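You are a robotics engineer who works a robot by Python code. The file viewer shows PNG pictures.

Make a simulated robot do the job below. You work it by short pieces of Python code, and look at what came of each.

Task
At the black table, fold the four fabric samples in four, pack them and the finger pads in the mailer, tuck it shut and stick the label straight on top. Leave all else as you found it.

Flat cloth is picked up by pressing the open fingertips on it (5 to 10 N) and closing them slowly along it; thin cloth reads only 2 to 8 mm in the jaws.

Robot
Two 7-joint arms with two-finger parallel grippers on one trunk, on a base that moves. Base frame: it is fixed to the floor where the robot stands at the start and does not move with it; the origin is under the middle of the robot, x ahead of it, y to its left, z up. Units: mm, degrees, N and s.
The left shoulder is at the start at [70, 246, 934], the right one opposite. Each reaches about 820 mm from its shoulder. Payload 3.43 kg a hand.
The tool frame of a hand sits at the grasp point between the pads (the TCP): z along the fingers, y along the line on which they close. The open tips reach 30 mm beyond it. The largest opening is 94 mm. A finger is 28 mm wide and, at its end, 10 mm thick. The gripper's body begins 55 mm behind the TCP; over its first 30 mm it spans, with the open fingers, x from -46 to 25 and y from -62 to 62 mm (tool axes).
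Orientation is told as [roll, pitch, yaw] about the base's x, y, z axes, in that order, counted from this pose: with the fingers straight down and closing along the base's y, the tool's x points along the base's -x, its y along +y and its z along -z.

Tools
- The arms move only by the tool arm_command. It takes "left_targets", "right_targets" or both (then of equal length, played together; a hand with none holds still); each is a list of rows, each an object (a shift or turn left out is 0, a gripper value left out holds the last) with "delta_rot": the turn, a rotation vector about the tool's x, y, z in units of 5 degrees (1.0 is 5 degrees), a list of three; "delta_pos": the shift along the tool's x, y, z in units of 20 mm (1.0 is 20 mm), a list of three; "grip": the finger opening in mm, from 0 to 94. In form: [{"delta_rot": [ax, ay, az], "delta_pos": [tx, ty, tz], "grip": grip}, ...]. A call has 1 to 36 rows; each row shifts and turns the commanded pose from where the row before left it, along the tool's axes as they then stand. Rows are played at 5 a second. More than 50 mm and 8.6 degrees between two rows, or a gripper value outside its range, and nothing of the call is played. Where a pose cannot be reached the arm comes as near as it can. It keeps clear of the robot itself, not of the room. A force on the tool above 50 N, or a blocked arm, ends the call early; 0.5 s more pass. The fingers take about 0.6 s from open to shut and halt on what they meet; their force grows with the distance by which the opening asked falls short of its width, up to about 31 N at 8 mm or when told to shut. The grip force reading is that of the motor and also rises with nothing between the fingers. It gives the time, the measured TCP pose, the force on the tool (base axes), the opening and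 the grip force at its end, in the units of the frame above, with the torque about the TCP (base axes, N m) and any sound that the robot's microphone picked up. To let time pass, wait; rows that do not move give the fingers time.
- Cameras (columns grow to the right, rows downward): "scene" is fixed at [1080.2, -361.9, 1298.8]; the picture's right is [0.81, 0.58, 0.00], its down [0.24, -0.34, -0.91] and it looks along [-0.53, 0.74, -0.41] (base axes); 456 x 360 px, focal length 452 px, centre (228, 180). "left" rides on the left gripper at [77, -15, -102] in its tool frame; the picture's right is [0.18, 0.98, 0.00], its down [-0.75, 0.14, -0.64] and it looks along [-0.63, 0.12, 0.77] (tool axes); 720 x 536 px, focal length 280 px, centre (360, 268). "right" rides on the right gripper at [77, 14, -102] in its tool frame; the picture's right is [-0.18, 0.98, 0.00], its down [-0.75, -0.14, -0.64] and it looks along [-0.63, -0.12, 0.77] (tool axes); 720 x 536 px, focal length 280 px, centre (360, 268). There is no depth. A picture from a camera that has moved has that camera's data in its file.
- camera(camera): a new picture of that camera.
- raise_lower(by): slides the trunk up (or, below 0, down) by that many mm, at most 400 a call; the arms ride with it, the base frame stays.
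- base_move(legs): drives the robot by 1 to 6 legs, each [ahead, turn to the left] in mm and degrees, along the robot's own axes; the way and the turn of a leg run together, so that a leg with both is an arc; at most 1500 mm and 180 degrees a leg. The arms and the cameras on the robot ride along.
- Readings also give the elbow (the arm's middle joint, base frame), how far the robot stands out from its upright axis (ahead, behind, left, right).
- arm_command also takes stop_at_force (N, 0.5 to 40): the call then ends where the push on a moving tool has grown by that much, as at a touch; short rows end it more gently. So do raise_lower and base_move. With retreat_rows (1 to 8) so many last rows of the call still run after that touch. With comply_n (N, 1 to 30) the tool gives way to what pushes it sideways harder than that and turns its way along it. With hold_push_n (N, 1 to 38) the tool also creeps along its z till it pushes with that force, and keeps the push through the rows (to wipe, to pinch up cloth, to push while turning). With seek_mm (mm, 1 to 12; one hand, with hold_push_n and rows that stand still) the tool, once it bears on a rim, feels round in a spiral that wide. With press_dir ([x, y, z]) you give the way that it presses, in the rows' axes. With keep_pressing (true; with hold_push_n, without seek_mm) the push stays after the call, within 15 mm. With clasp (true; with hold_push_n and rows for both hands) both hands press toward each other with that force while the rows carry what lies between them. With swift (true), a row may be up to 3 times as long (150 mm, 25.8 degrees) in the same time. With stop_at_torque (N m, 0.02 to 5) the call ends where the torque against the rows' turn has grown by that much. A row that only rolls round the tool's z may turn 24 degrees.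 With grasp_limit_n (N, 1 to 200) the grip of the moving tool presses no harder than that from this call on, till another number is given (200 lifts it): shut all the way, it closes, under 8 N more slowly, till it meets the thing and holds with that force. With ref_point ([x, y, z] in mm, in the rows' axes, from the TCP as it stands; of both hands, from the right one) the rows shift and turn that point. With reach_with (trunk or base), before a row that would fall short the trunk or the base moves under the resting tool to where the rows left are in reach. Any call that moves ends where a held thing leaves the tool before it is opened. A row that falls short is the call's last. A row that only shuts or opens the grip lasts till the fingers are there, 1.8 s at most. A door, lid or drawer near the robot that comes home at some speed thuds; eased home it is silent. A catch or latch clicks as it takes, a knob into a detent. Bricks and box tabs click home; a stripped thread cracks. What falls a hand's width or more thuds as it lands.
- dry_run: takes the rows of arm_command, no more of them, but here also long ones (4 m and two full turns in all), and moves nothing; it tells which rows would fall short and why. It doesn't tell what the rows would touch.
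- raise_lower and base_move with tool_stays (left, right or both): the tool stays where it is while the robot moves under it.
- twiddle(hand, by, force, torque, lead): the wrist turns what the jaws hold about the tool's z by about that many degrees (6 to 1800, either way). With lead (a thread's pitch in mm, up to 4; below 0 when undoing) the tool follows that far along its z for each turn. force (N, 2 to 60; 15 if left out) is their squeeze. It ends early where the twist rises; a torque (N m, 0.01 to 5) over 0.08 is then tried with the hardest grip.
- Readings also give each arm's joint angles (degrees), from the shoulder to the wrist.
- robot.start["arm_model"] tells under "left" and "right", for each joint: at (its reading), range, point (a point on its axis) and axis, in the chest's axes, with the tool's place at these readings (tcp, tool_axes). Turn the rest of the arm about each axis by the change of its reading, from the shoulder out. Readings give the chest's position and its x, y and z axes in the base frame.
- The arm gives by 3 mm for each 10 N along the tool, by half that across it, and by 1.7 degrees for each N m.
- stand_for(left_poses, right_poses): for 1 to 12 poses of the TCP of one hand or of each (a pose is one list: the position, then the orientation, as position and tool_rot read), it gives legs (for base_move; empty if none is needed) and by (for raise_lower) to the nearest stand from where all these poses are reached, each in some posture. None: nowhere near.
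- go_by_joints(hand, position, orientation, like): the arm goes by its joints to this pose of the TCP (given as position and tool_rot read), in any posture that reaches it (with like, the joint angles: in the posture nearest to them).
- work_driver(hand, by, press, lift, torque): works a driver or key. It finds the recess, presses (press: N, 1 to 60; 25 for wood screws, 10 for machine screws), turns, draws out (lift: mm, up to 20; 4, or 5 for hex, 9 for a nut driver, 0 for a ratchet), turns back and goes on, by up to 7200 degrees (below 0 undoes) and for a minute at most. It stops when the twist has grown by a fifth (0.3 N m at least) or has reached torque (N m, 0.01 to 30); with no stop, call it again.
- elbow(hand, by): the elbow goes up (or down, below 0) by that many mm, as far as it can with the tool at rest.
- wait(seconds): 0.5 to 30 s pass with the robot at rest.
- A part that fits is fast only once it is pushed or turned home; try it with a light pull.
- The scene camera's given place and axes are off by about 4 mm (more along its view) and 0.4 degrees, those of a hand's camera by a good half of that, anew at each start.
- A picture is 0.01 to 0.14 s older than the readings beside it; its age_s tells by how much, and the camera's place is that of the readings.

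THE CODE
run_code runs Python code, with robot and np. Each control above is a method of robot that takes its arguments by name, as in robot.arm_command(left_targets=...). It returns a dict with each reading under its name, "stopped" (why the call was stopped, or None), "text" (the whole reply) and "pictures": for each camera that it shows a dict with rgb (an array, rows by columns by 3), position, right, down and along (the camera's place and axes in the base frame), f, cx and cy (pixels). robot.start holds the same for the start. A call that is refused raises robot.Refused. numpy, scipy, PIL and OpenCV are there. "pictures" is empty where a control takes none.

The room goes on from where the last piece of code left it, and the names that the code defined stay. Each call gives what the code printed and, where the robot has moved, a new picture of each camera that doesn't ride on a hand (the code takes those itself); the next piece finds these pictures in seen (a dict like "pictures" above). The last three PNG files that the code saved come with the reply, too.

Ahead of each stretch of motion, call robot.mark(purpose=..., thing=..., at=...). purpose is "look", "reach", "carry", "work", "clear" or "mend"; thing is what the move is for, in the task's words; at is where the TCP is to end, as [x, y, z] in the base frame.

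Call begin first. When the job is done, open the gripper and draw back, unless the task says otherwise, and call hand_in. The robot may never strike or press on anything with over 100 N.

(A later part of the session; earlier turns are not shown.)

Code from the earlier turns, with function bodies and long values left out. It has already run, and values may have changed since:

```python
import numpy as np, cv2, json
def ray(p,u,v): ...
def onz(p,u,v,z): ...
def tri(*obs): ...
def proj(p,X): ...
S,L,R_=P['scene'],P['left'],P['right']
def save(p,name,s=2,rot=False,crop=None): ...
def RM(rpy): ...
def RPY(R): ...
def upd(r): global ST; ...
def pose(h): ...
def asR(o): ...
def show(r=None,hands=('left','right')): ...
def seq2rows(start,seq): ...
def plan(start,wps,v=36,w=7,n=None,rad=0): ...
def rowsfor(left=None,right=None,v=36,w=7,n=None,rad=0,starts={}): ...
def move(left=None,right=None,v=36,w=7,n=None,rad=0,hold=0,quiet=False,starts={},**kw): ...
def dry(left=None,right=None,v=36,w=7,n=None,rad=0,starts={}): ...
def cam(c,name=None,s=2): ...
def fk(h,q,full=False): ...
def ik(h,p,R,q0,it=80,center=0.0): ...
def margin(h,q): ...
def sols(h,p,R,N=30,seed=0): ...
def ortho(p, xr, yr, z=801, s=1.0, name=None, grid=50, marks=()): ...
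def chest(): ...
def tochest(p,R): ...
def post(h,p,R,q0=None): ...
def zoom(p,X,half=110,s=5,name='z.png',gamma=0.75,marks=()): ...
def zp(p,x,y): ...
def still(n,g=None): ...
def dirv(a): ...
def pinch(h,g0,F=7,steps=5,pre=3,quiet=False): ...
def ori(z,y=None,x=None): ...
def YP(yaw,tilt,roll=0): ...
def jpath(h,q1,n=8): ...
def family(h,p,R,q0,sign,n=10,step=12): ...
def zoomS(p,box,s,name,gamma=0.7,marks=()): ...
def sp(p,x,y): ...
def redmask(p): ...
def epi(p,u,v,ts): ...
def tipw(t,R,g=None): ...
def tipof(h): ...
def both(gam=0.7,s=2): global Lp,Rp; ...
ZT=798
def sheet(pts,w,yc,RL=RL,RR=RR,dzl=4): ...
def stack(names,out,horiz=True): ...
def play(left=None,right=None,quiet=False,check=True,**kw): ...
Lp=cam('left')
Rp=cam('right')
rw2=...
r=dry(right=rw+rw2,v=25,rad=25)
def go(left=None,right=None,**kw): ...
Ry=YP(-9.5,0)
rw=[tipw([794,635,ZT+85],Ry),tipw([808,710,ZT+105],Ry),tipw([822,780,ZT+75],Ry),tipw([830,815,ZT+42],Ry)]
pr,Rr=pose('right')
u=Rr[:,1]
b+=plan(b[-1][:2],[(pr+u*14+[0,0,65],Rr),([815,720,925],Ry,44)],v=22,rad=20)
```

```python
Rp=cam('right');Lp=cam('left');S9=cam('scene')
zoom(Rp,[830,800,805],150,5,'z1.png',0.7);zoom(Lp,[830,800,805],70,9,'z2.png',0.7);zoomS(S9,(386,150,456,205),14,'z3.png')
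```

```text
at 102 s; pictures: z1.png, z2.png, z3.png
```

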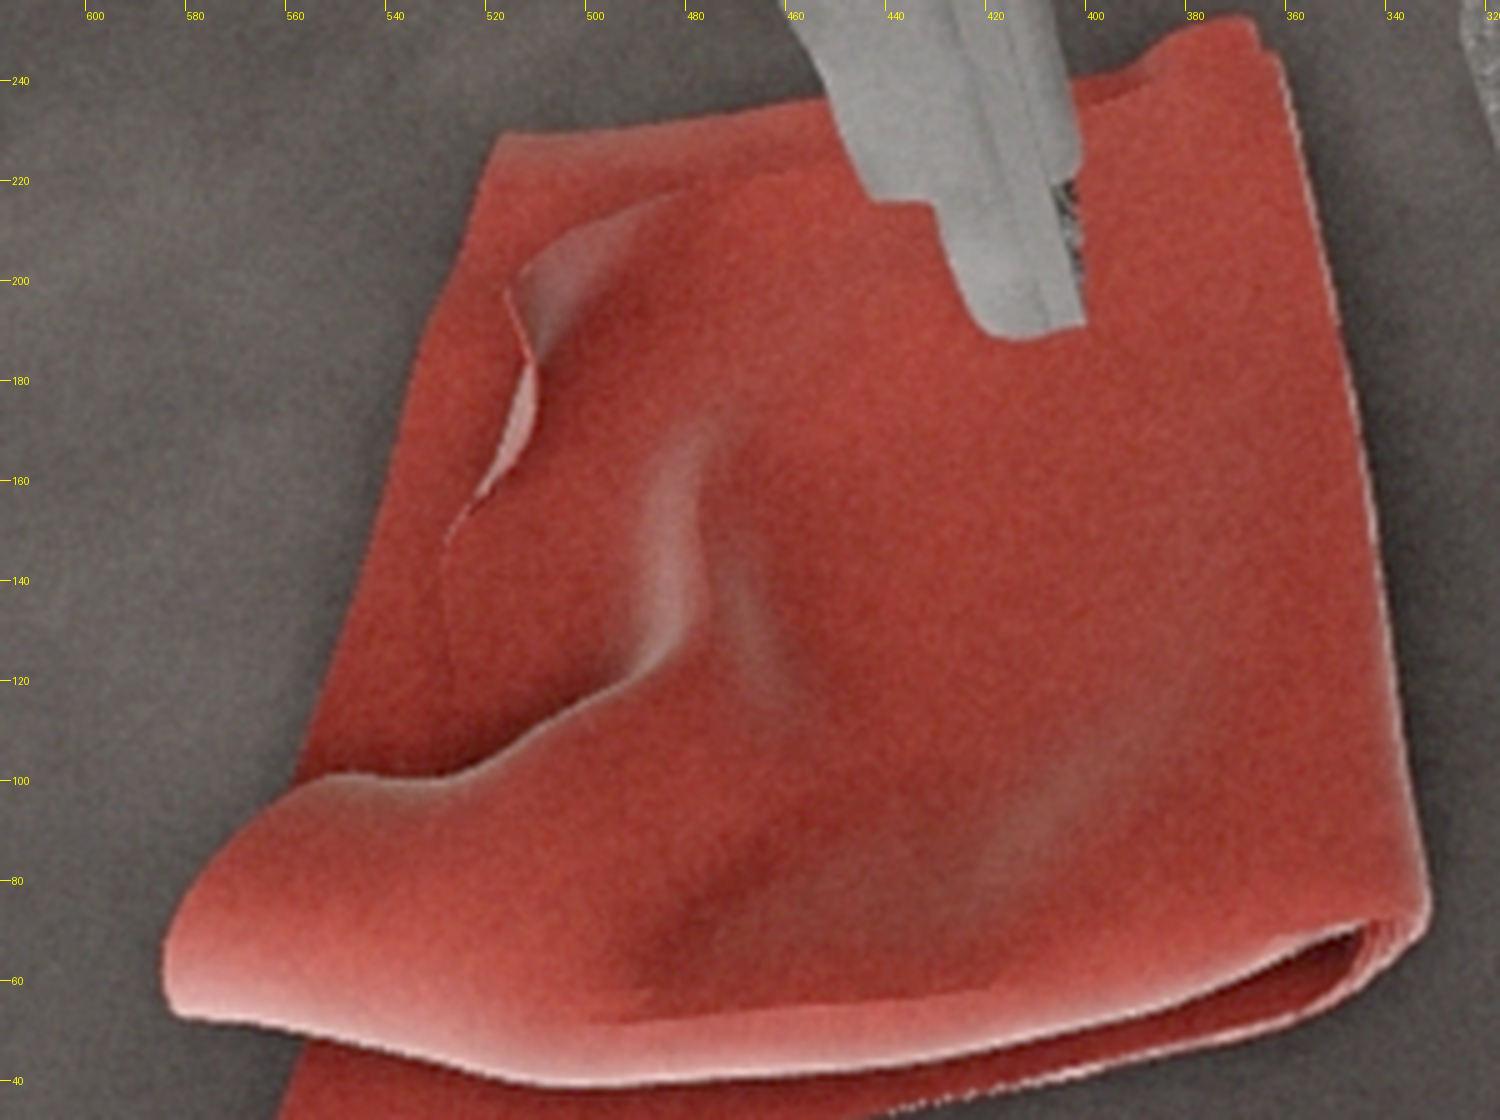

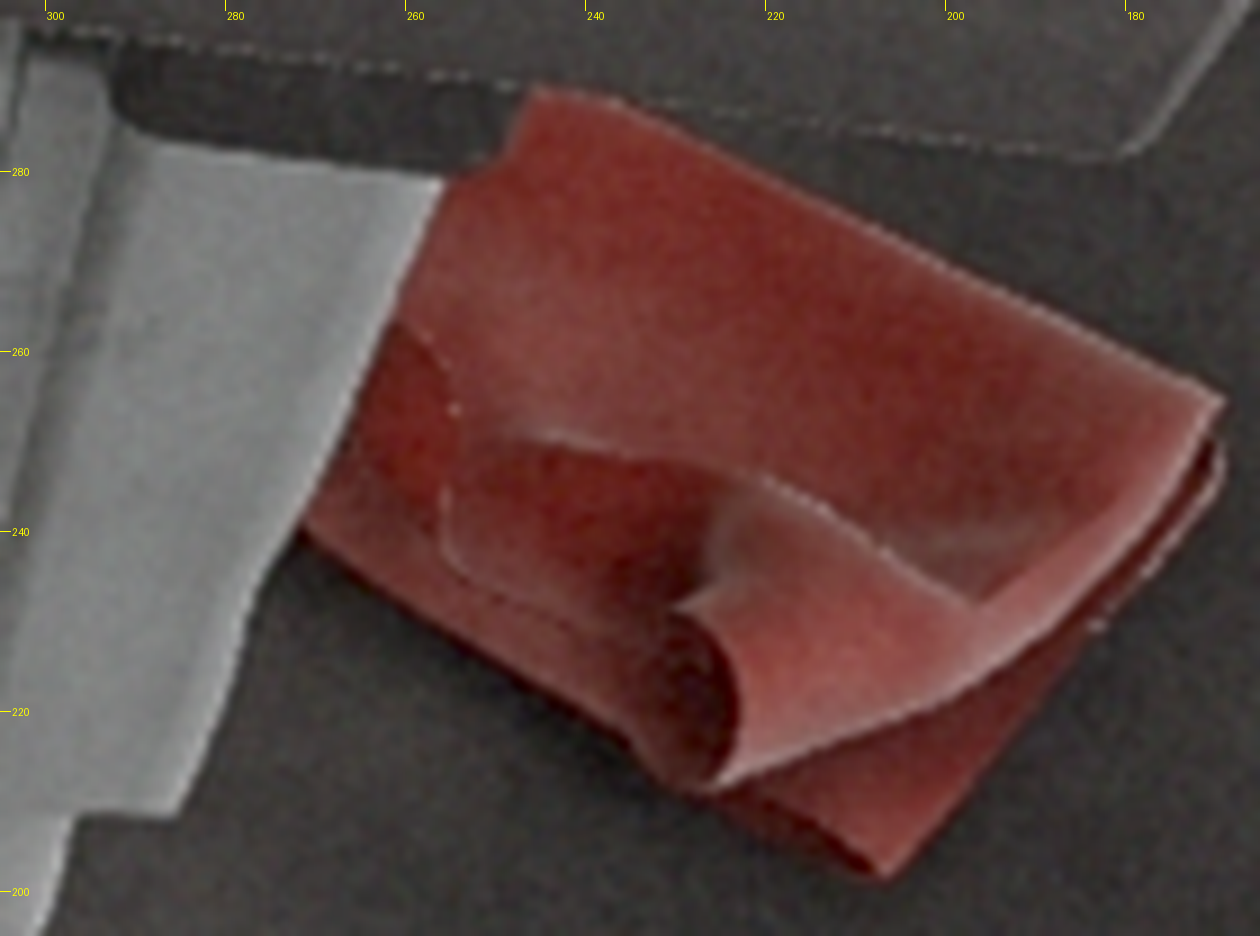

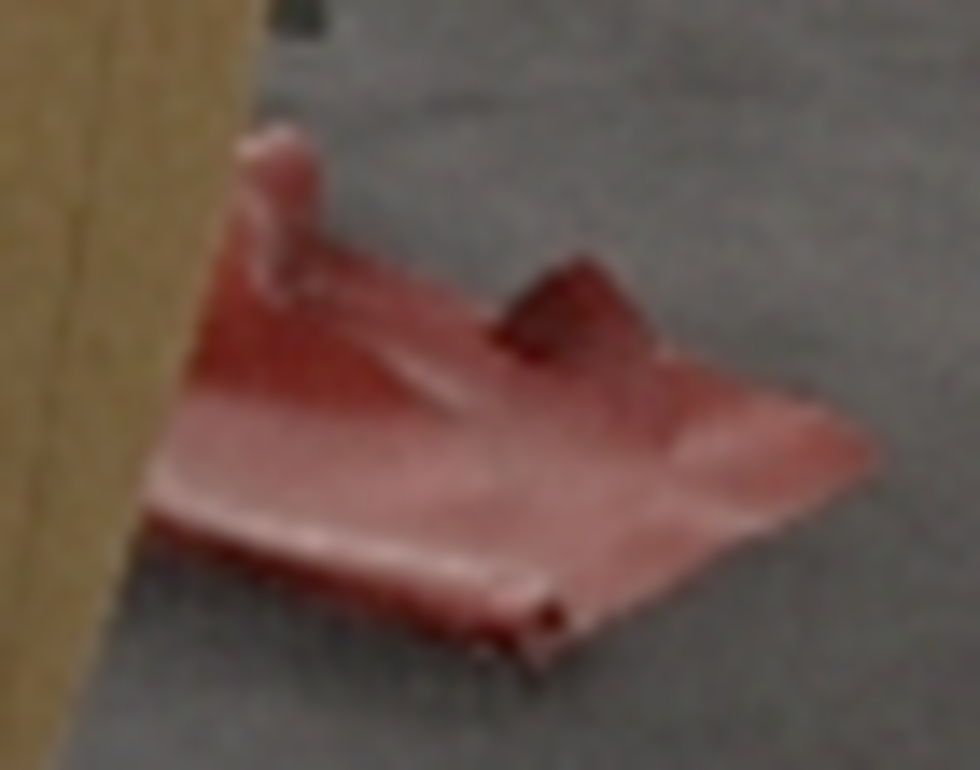

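```python
def avgcam(c,n=6):
    ps=[robot.camera(camera=c)['pictures'][c] for _ in range(n)]
    p=dict(ps[0]);p['f32']=np.mean([q['rgb'].astype(np.float32) for q in ps],0);p['rgb']=p['f32'].round().astype(np.uint8);return p
def enh(p,k=5,sig=4):
    g=np.log(p.get('f32',p['rgb'].astype(np.float32)).mean(2)+8);g=cv2.GaussianBlur(g,(0,0),0.6);d=g-cv2.GaussianBlur(g,(0,0),sig)
    q=dict(p);q['rgb']=np.repeat(np.clip(128+d*255*k,0,255).astype(np.uint8)[...,None],3,2);return q
Ra=avgcam('right',8);zoom(enh(Ra,6),[850,790,805],130,5,'z1.png',1)
La=avgcam('left',8);zoom(enh(La,4),[830,800,805],70,9,'z2.png',1)
```

```text
at 102 s; pictures: z1.png, z2.png
```

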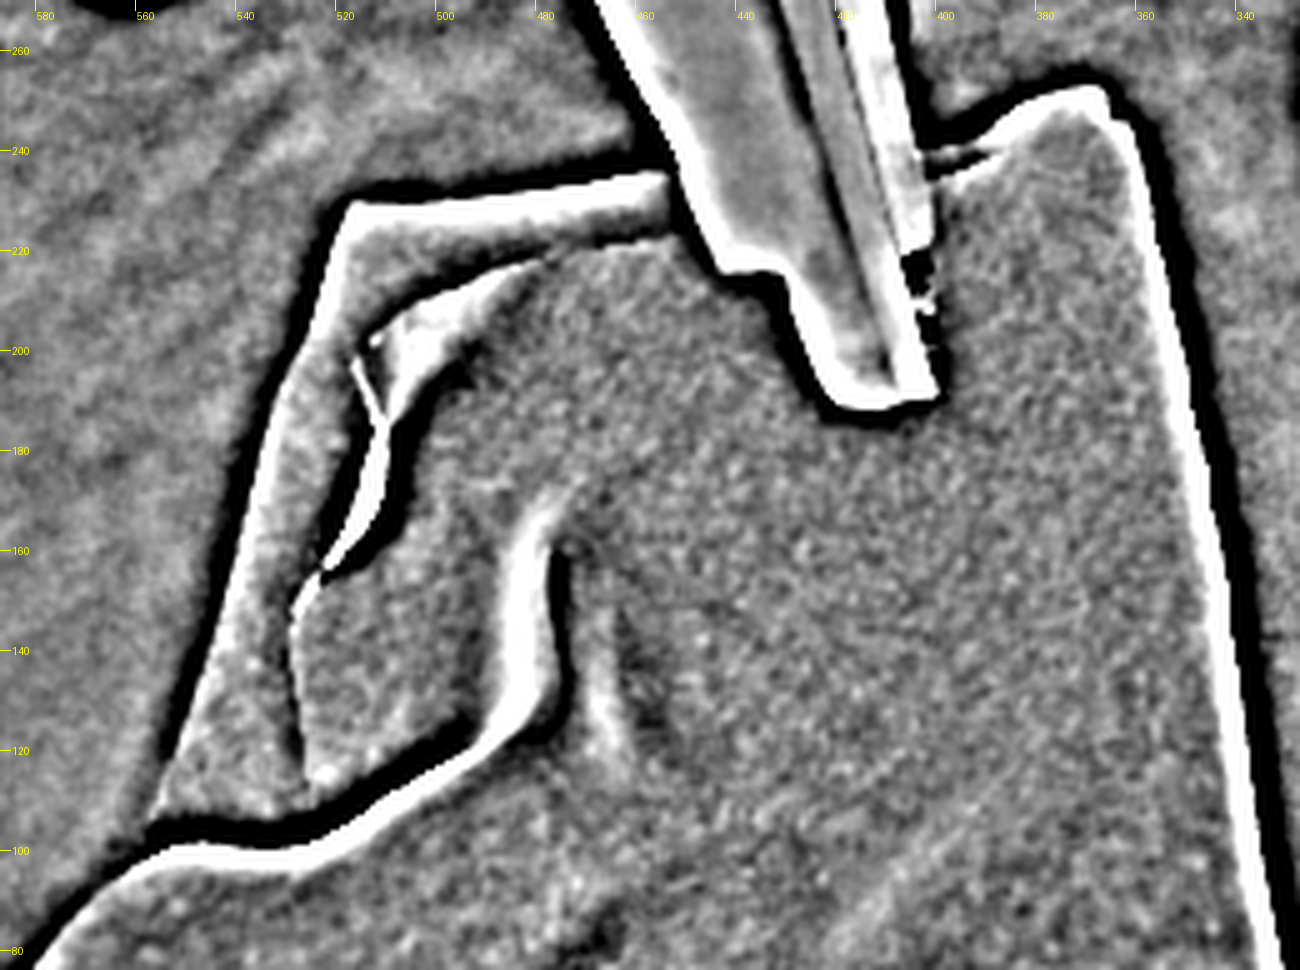

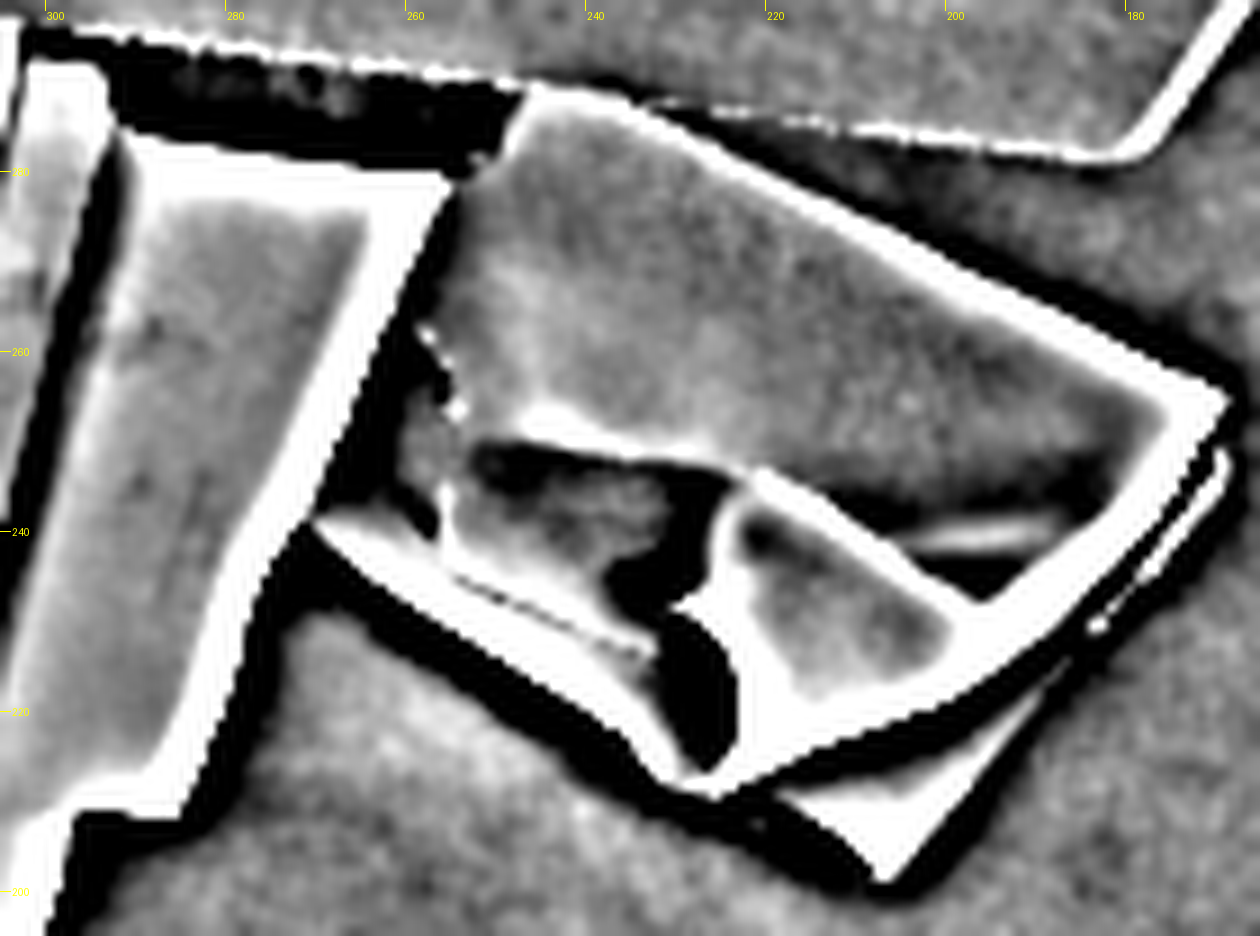

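```python
def pinch2(h,g0,F=7,n=6,pre=2,quiet=False):
    hs=[h] if isinstance(h,str) else h
    rows=still(pre)+[dict(delta_pos=[0.002*(-1)**i,0,0],grip=float(g)) for i,g in enumerate(np.linspace(g0,0,n+1)[1:])]+still(2,0)
    r=upd(robot.arm_command(**{x+'_targets':rows for x in hs},hold_push_n=F))
    if not quiet: show(r,hs)
    return r
sp0=np.array([826,706.,0]);u=dirv(90-10.5)
c=sp0+u*10
Rs=YP(-10.5,0,5)
robot.mark(purpose='reach',thing='spine of the folded red fabric sample',at=[c[0],c[1],834])
go(right=[tipw([c[0],c[1],ZT+40],Rs,36),tipw([c[0],c[1],ZT+10],Rs,36)],v=18,quiet=True)
robot.mark(purpose='work',thing='pinch the folded red fabric sample',at=[c[0],c[1],834])
pinch2('right',36,F=7)
Rp=cam('right');save(Rp,'r.png',2,True)
S9=cam('scene');zoomS(S9,(386,150,456,205),14,'z3.png')
```

```text
t 107.0 stopped: None base [349.3, 676.0, -0.1] chest [348.7, 679.2, 1184.2]
  right [827.4, 714.1, 832.5] [5.1, 0.1, -10.3] F [0.4, -0.6, 6.6] T [0.09, -0.07, 0.01] w 3.4 gf 11.1 J [78.5, 11.5, 77.2, 81.5, -75.2, -81.2, 105.6] el [700.0, 402.0, 1120.0]
  >> right joints allow a turn about the tool's z of: [70.0, -280.0]
at 107 s; pictures: scene, r.png, z3.png
```

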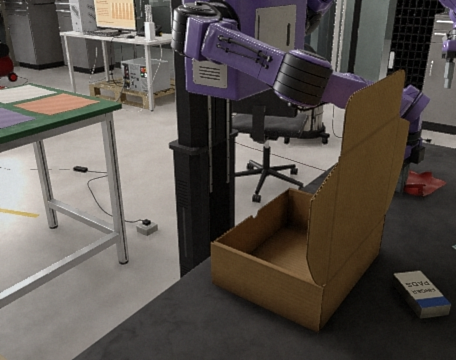

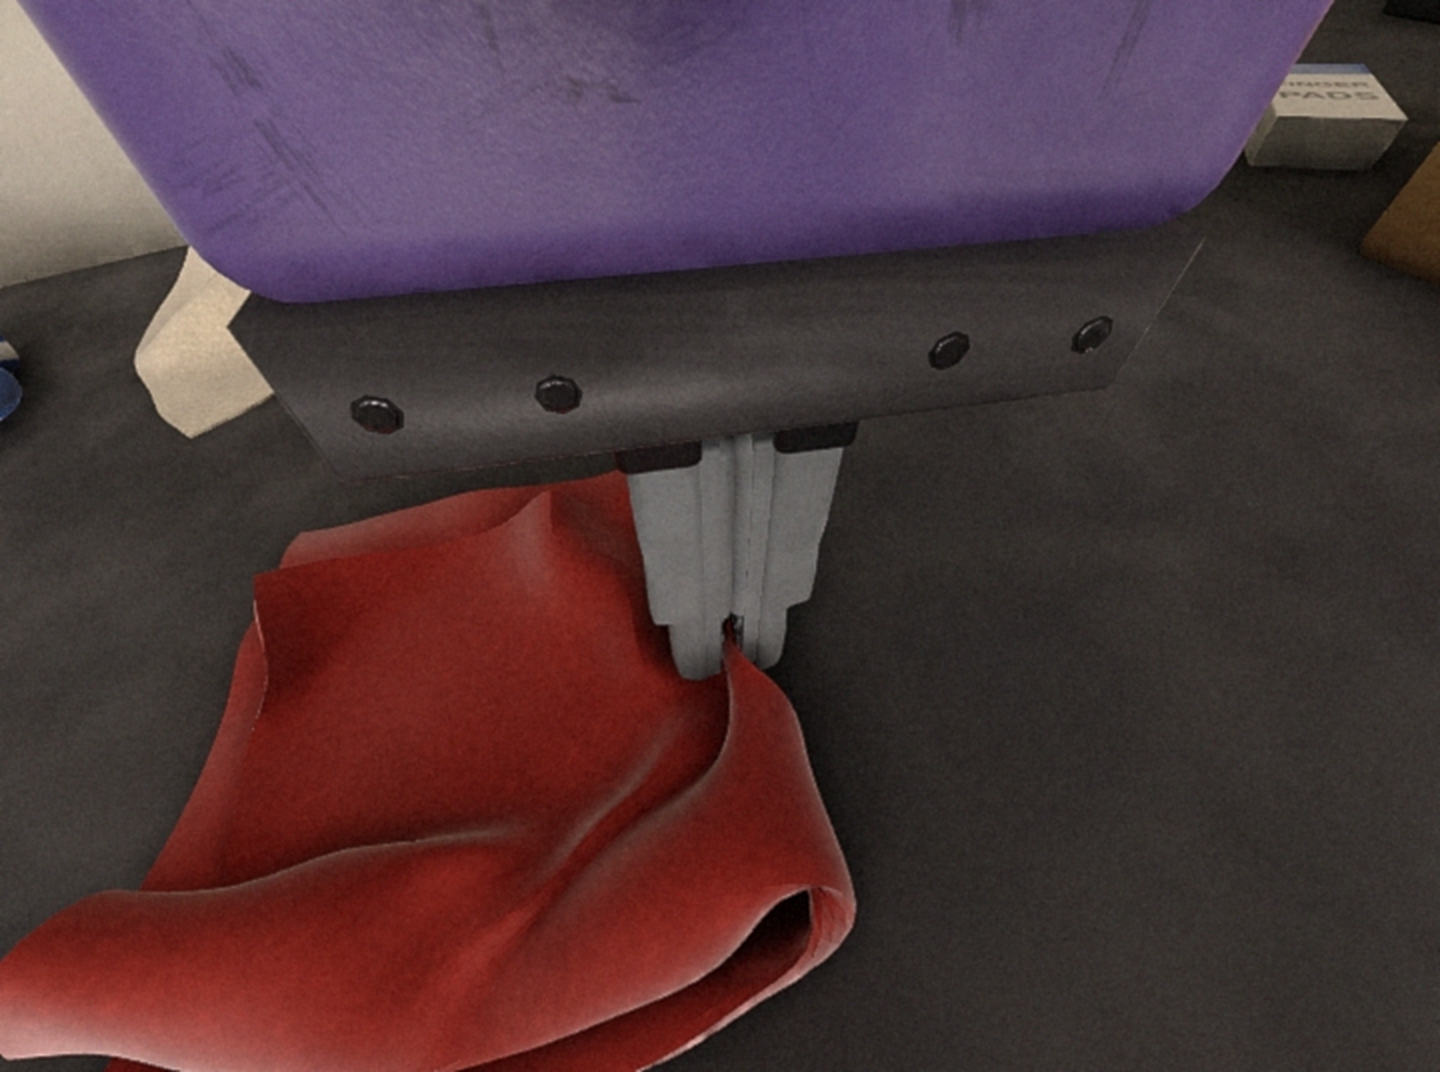

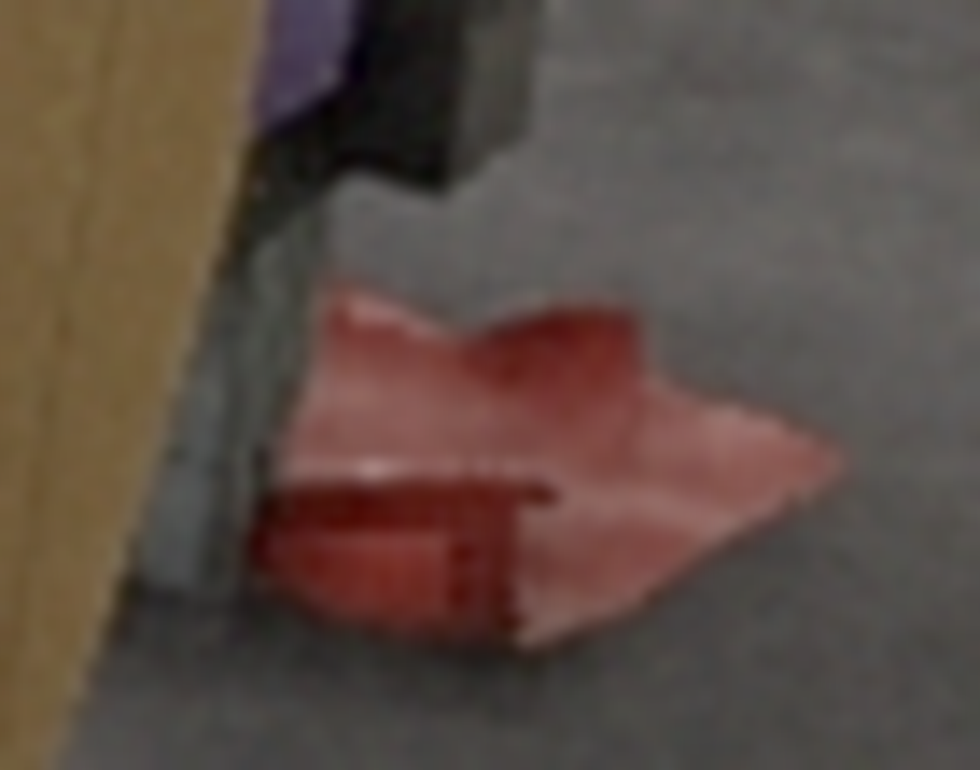

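```python
robot.mark(purpose='carry',thing='folded red fabric sample to the mailer',at=[778,385,1080])
go(right=[tipw([826,735,ZT+90],YP(-8,0)),tipw([810,680,ZT+225],YP(-4,0)),tipw([778,480,ZT+255],YP(0,0)),tipw([775,380,ZT+250],YP(0,0))],v=26,rad=45,hold=2)
Rp=cam('right');save(Rp,'r.png',2,True)
S9=cam('scene');zoomS(S9,(200,60,400,300),4,'z3.png')
```

```text
t 111.8 stopped: None base [349.3, 676.0, -0.1] chest [349.7, 679.6, 1185.0]
  right [774.6, 379.8, 1074.8] [-0.1, 0.4, -0.4] F [0.1, 0.6, -0.5] T [-0.08, 0.01, 0.0] w 3.4 gf 10.2 J [108.1, 73.3, 84.0, 119.0, -38.4, -120.8, 87.5] el [523.0, 163.0, 1217.0]
  >> right joints allow a turn about the tool's z of: [90.0, -290.0]
at 114 s; pictures: scene, r.png, z3.png
```

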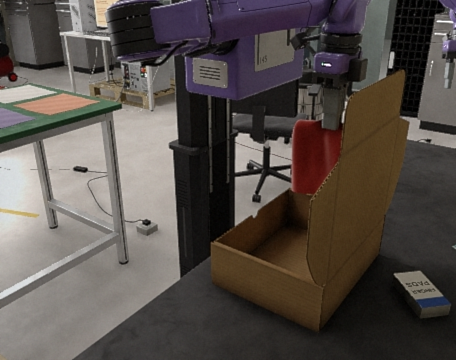

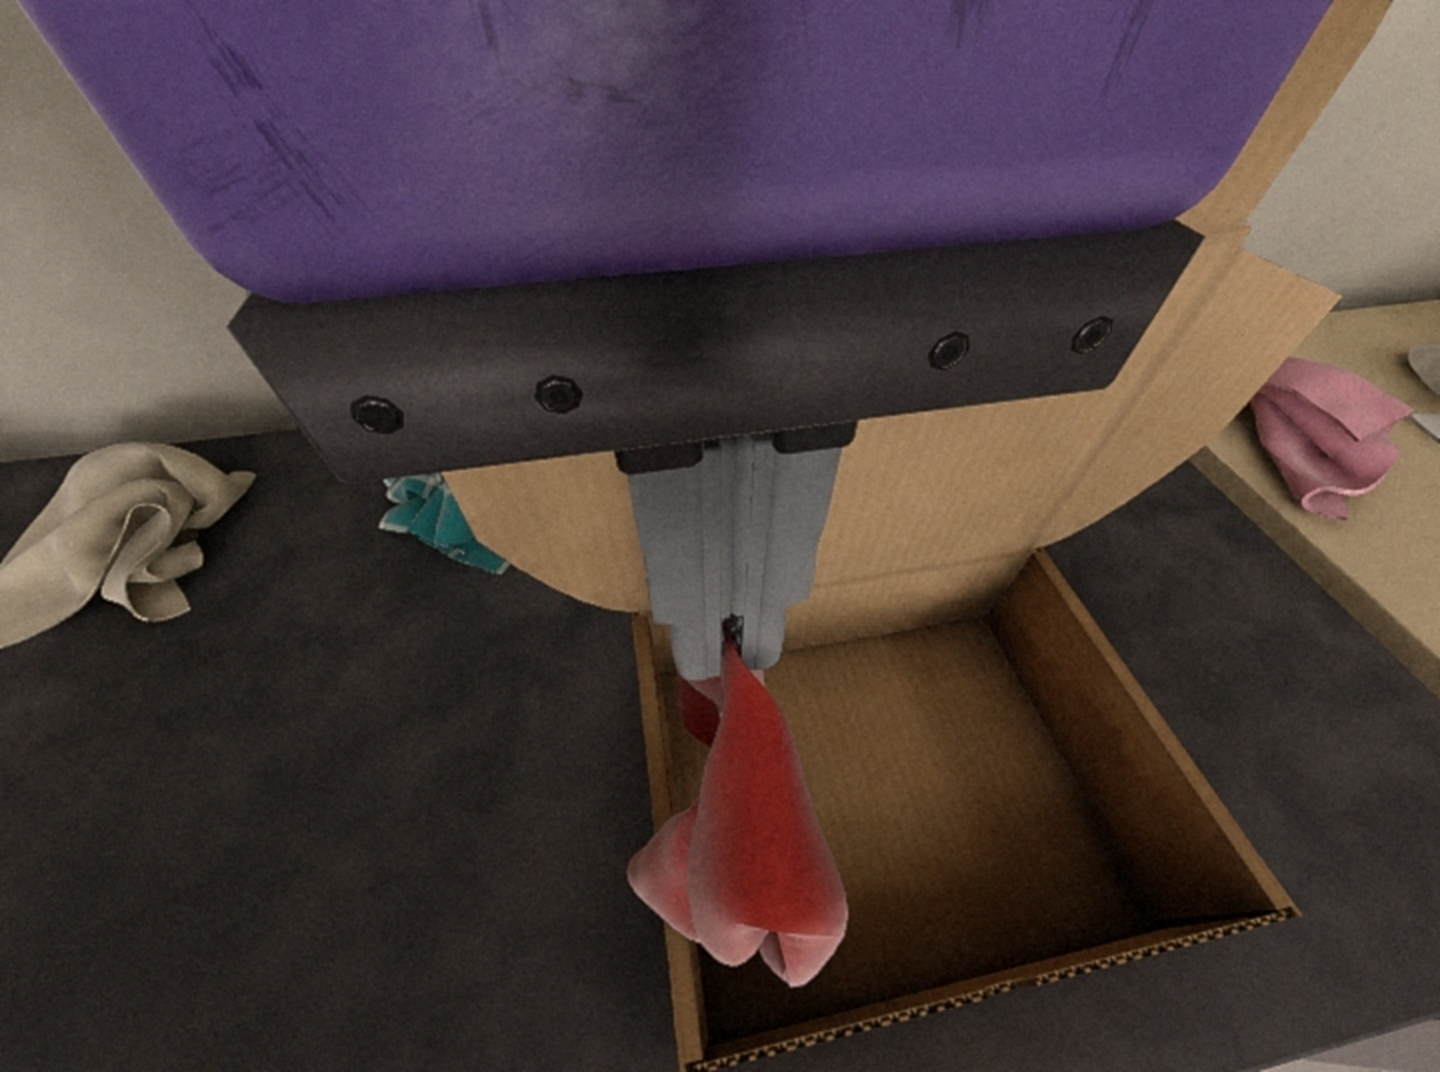

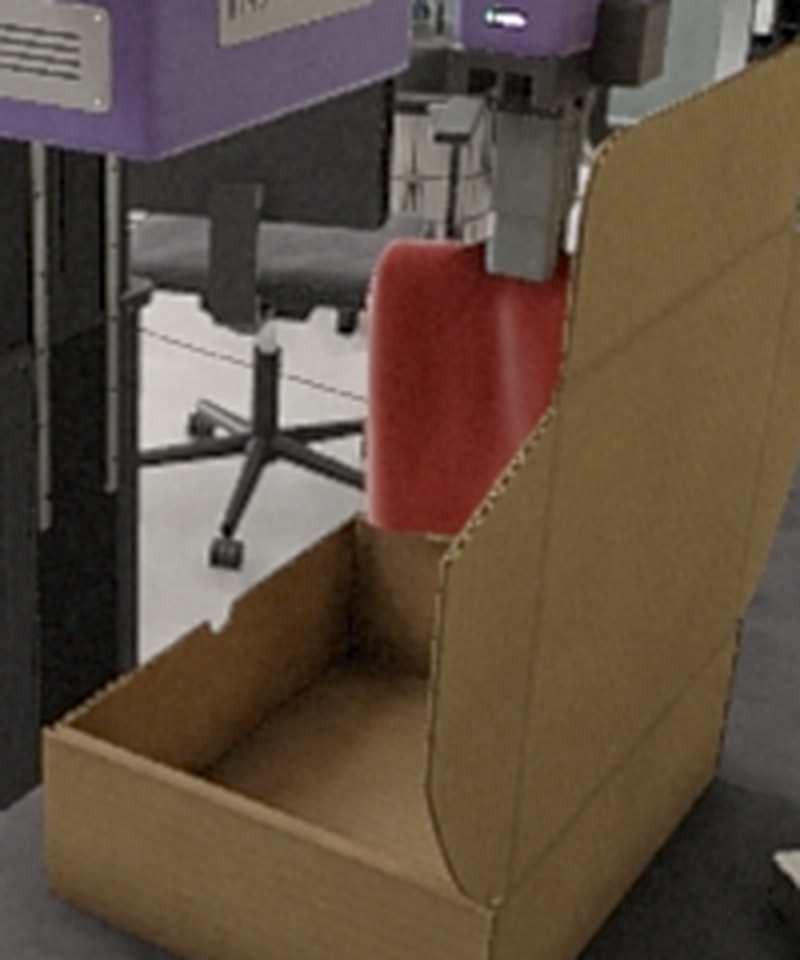

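```python
def rp(p,x,y): return (p,720-x/2,536-y/2)
Rb=Rp;Sb=S9
print('FR',tri(rp(Rb,1300,914),(S,635/3,730/3)))
print('BR',tri(rp(Rb,1043,548),(S,970/3,858/3)))
print('notch',tri(rp(Rb,1025,985),(S,765/3,652/3)))
for n,(x,y) in dict(FRo=(1300,914),FRi=(1283,910),FLo=(683,1068),FLi=(707,1060),BLo=(633,612),BLi=(650,615),BRo=(1043,548),BRi=(1033,554)).items(): print(n,onz(*rp(Rb,x,y),886))
print('lid R flap tip',tri(rp(Rb,1340,297),(S,935/3,600/3)),'lid R top',tri(rp(Rb,1247,229),(S,1022/3,470/3)))
print('cloth low',tri(rp(Rb,797,985),sp(Sb,372,525)))
```

```text
FR (array([680. , 146.2, 890.3]), [1.5, 1.5])
BR (array([881.8, 145.2, 892.8]), [2.0, 2.0])
notch (array([682.7, 272.6, 884.3]), [3.8, 3.8])
FRo [678.3 141.5 886. ]
FRi [681.  147.5 886. ]
FLo [681.8 411.1 886. ]
FLi [682.2 401.9 886. ]
BLo [886.4 410.6 886. ]
BLi [882.3 400.8 886. ]
BRo [884.2 138.5 886. ]
BRi [880.9 147.8 886. ]
lid R flap tip (array([ 880.3,   83.2, 1056.1]), [1.9, 1.9]) lid R top (array([ 883.3,  154.4, 1088.6]), [1.8, 1.8])
cloth low (array([704.9, 368.2, 907.5]), [8.5, 8.5])
at 114 s; pictures: none, as the robot has not moved
```

```python
R0_=YP(0,0)
pts=[(779,358,1030),(779,360,985),(779,376,950),(779,360,922),(779,300,878),(779,248,838),(779,238,820)]
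robot.mark(purpose='carry',thing='folded red fabric sample into the mailer',at=[779,238,850])
go(right=[tipw(p,R0_) for p in pts],v=20,rad=20)
Rp=cam('right');save(Rp,'r.png',2,True)
```

```text
t 118.7 stopped: None base [349.3, 676.0, -0.1] chest [349.6, 679.0, 1183.2]
  right [780.0, 238.0, 849.9] [0.3, 0.0, 0.1] F [0.2, 0.2, 0.3] T [0.0, 0.02, 0.01] w 3.4 gf 10.4 J [85.7, 82.3, 71.4, 103.2, -73.0, -80.2, 44.6] el [482.0, 149.0, 1169.0]
  >> right joints allow a turn about the tool's z of: [120.0, -210.0]
at 119 s; pictures: scene, r.png
```

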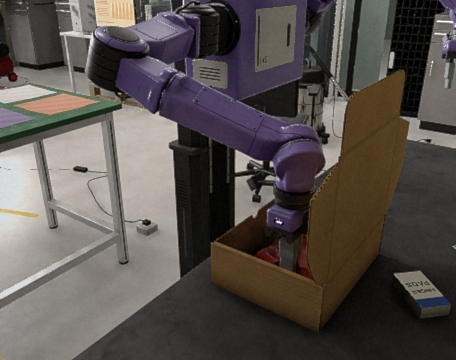

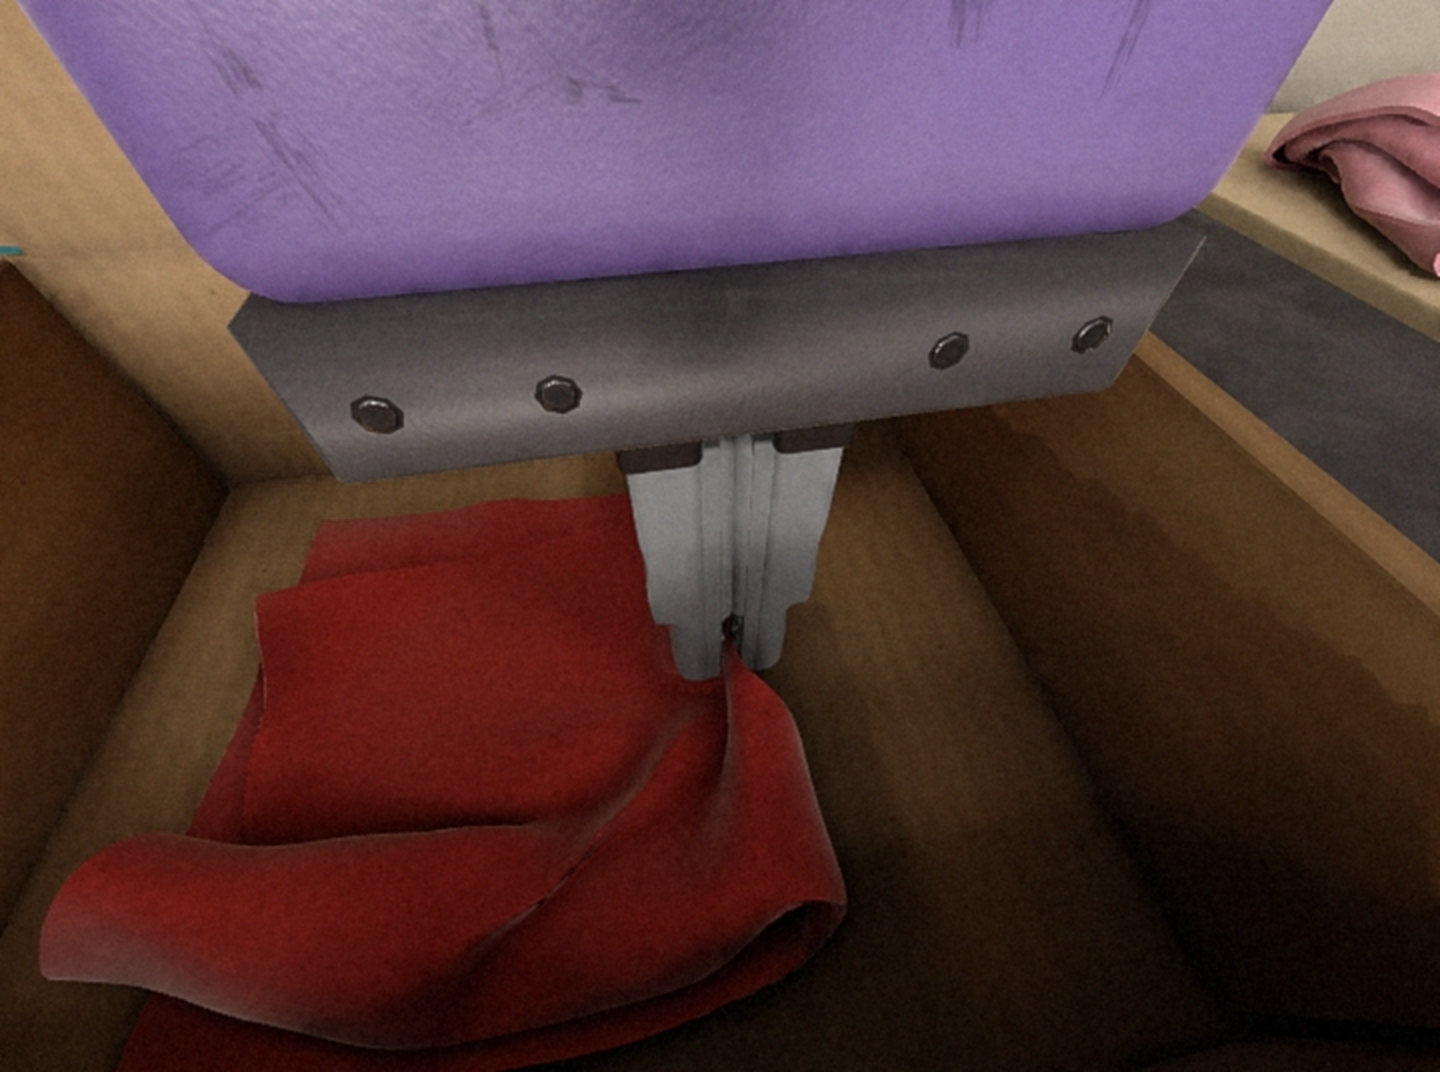

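```python
robot.mark(purpose='clear',thing='red fabric sample',at=[775,300,1000])
pr,Rr=pose('right')
b=[(pr+[0,0,-5],Rr,26),(pr+[0,-4,3],Rr,30),(pr+[0,-6,22],Rr,30)]
b+=plan(b[-1][:2],[(pr+[0,-4,70],Rr),([765,290,1000],R0_,94)],v=26,rad=20)
play(right=b)
Rp=cam('right');zoom(Rp,[780,300,810],170,4,'z1.png',0.7)
ortho(Rp,(660,900),(130,430),806,3.5,'o.png')
S9=cam('scene');zoomS(S9,(200,160,400,340),5,'z3.png')
```

```text
t 121.2 stopped: None base [349.3, 676.0, -0.1] chest [349.5, 679.2, 1183.2]
  right [764.1, 290.2, 999.3] [-0.2, -0.2, 0.1] F [0.1, -0.2, 0.2] T [0.02, 0.0, 0.01] w 93.8 gf 0.0 J [101.7, 87.0, 79.0, 118.2, -53.9, -109.9, 66.3] el [461.0, 145.0, 1187.0]
  >> right joints allow a turn about the tool's z of: [100.0, -240.0]
at 121 s; pictures: scene, z1.png, o.png, z3.png
```

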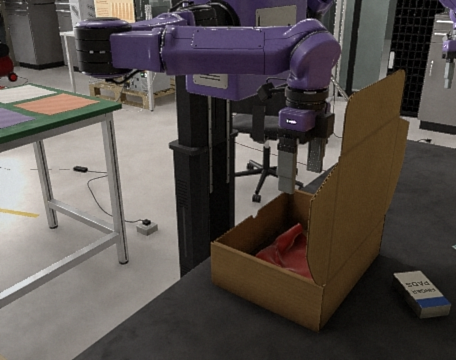

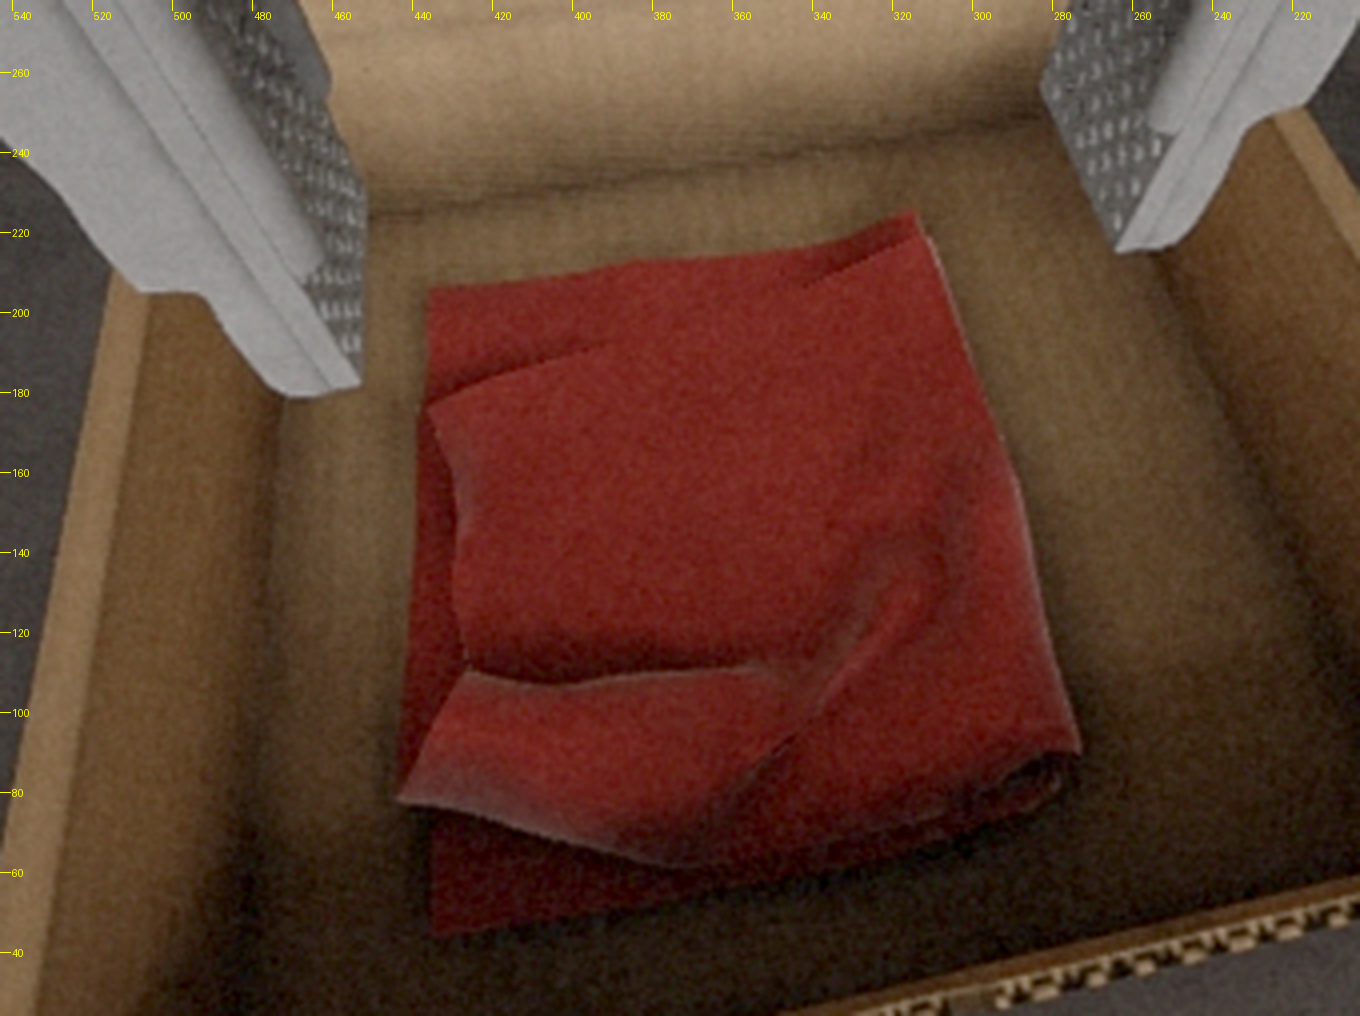

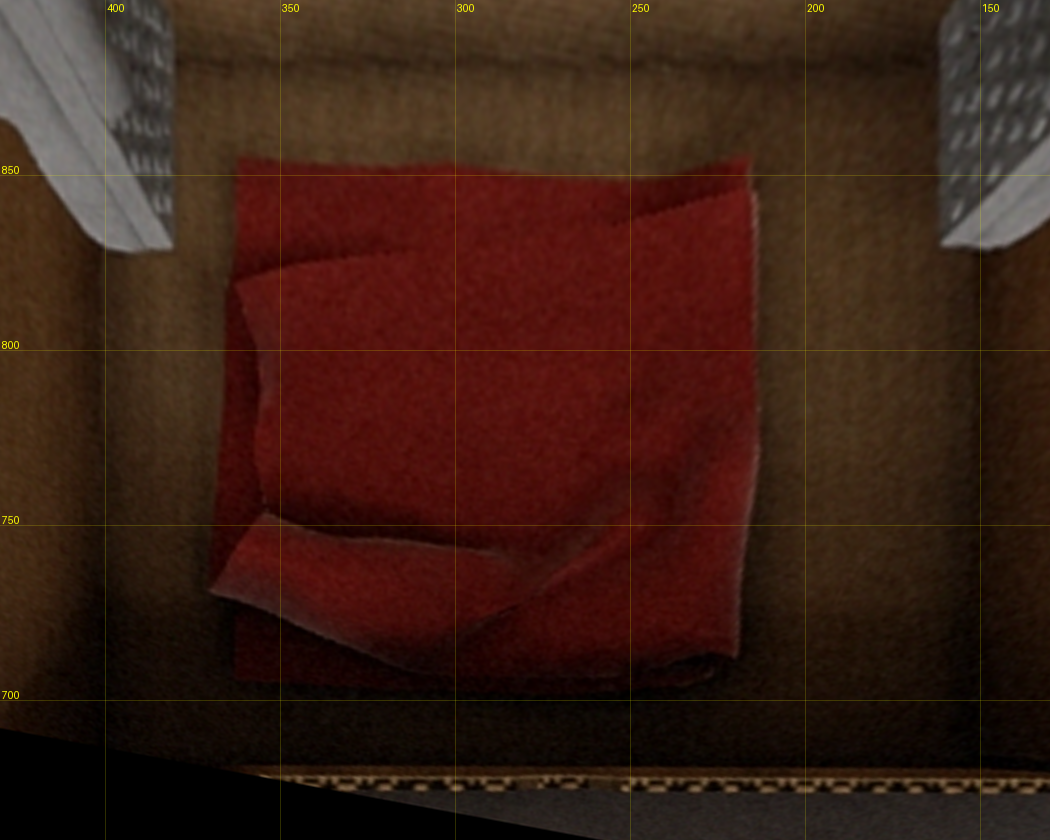

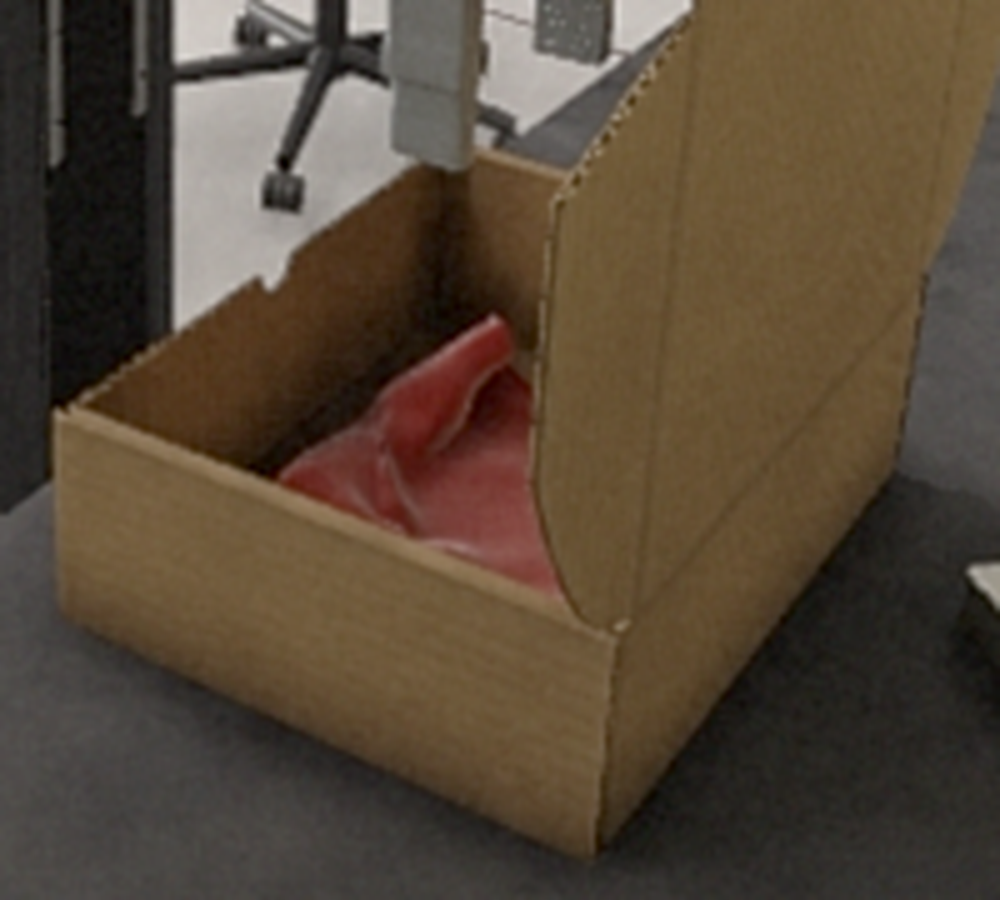

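```python
print(tri(zp(Rp,397,798),sp(S9,497,316)),tri(zp(Rp,467,672),sp(S9,512,357)),tri(zp(Rp,770,668),sp(S9,405,452)),tri(zp(Rp,700,865),sp(S9,385,385)))
Ra=avgcam('right',6);zoom(Ra,[750,310,815],110,6,'z1.png',0.5)
Sa=avgcam('scene',6);zoomS(Sa,(245,210,315,285),14,'z3.png',0.6)
```

```text
(array([730., 365., 842.]), [4.6, 4.6]) (array([747.9, 350.2, 836.9]), [1.7, 1.7]) (array([738.4, 286.1, 823.4]), [0.2, 0.2]) (array([710.3, 309.4, 831.2]), [5.0, 5.0])
at 121 s; pictures: z1.png, z3.png
```

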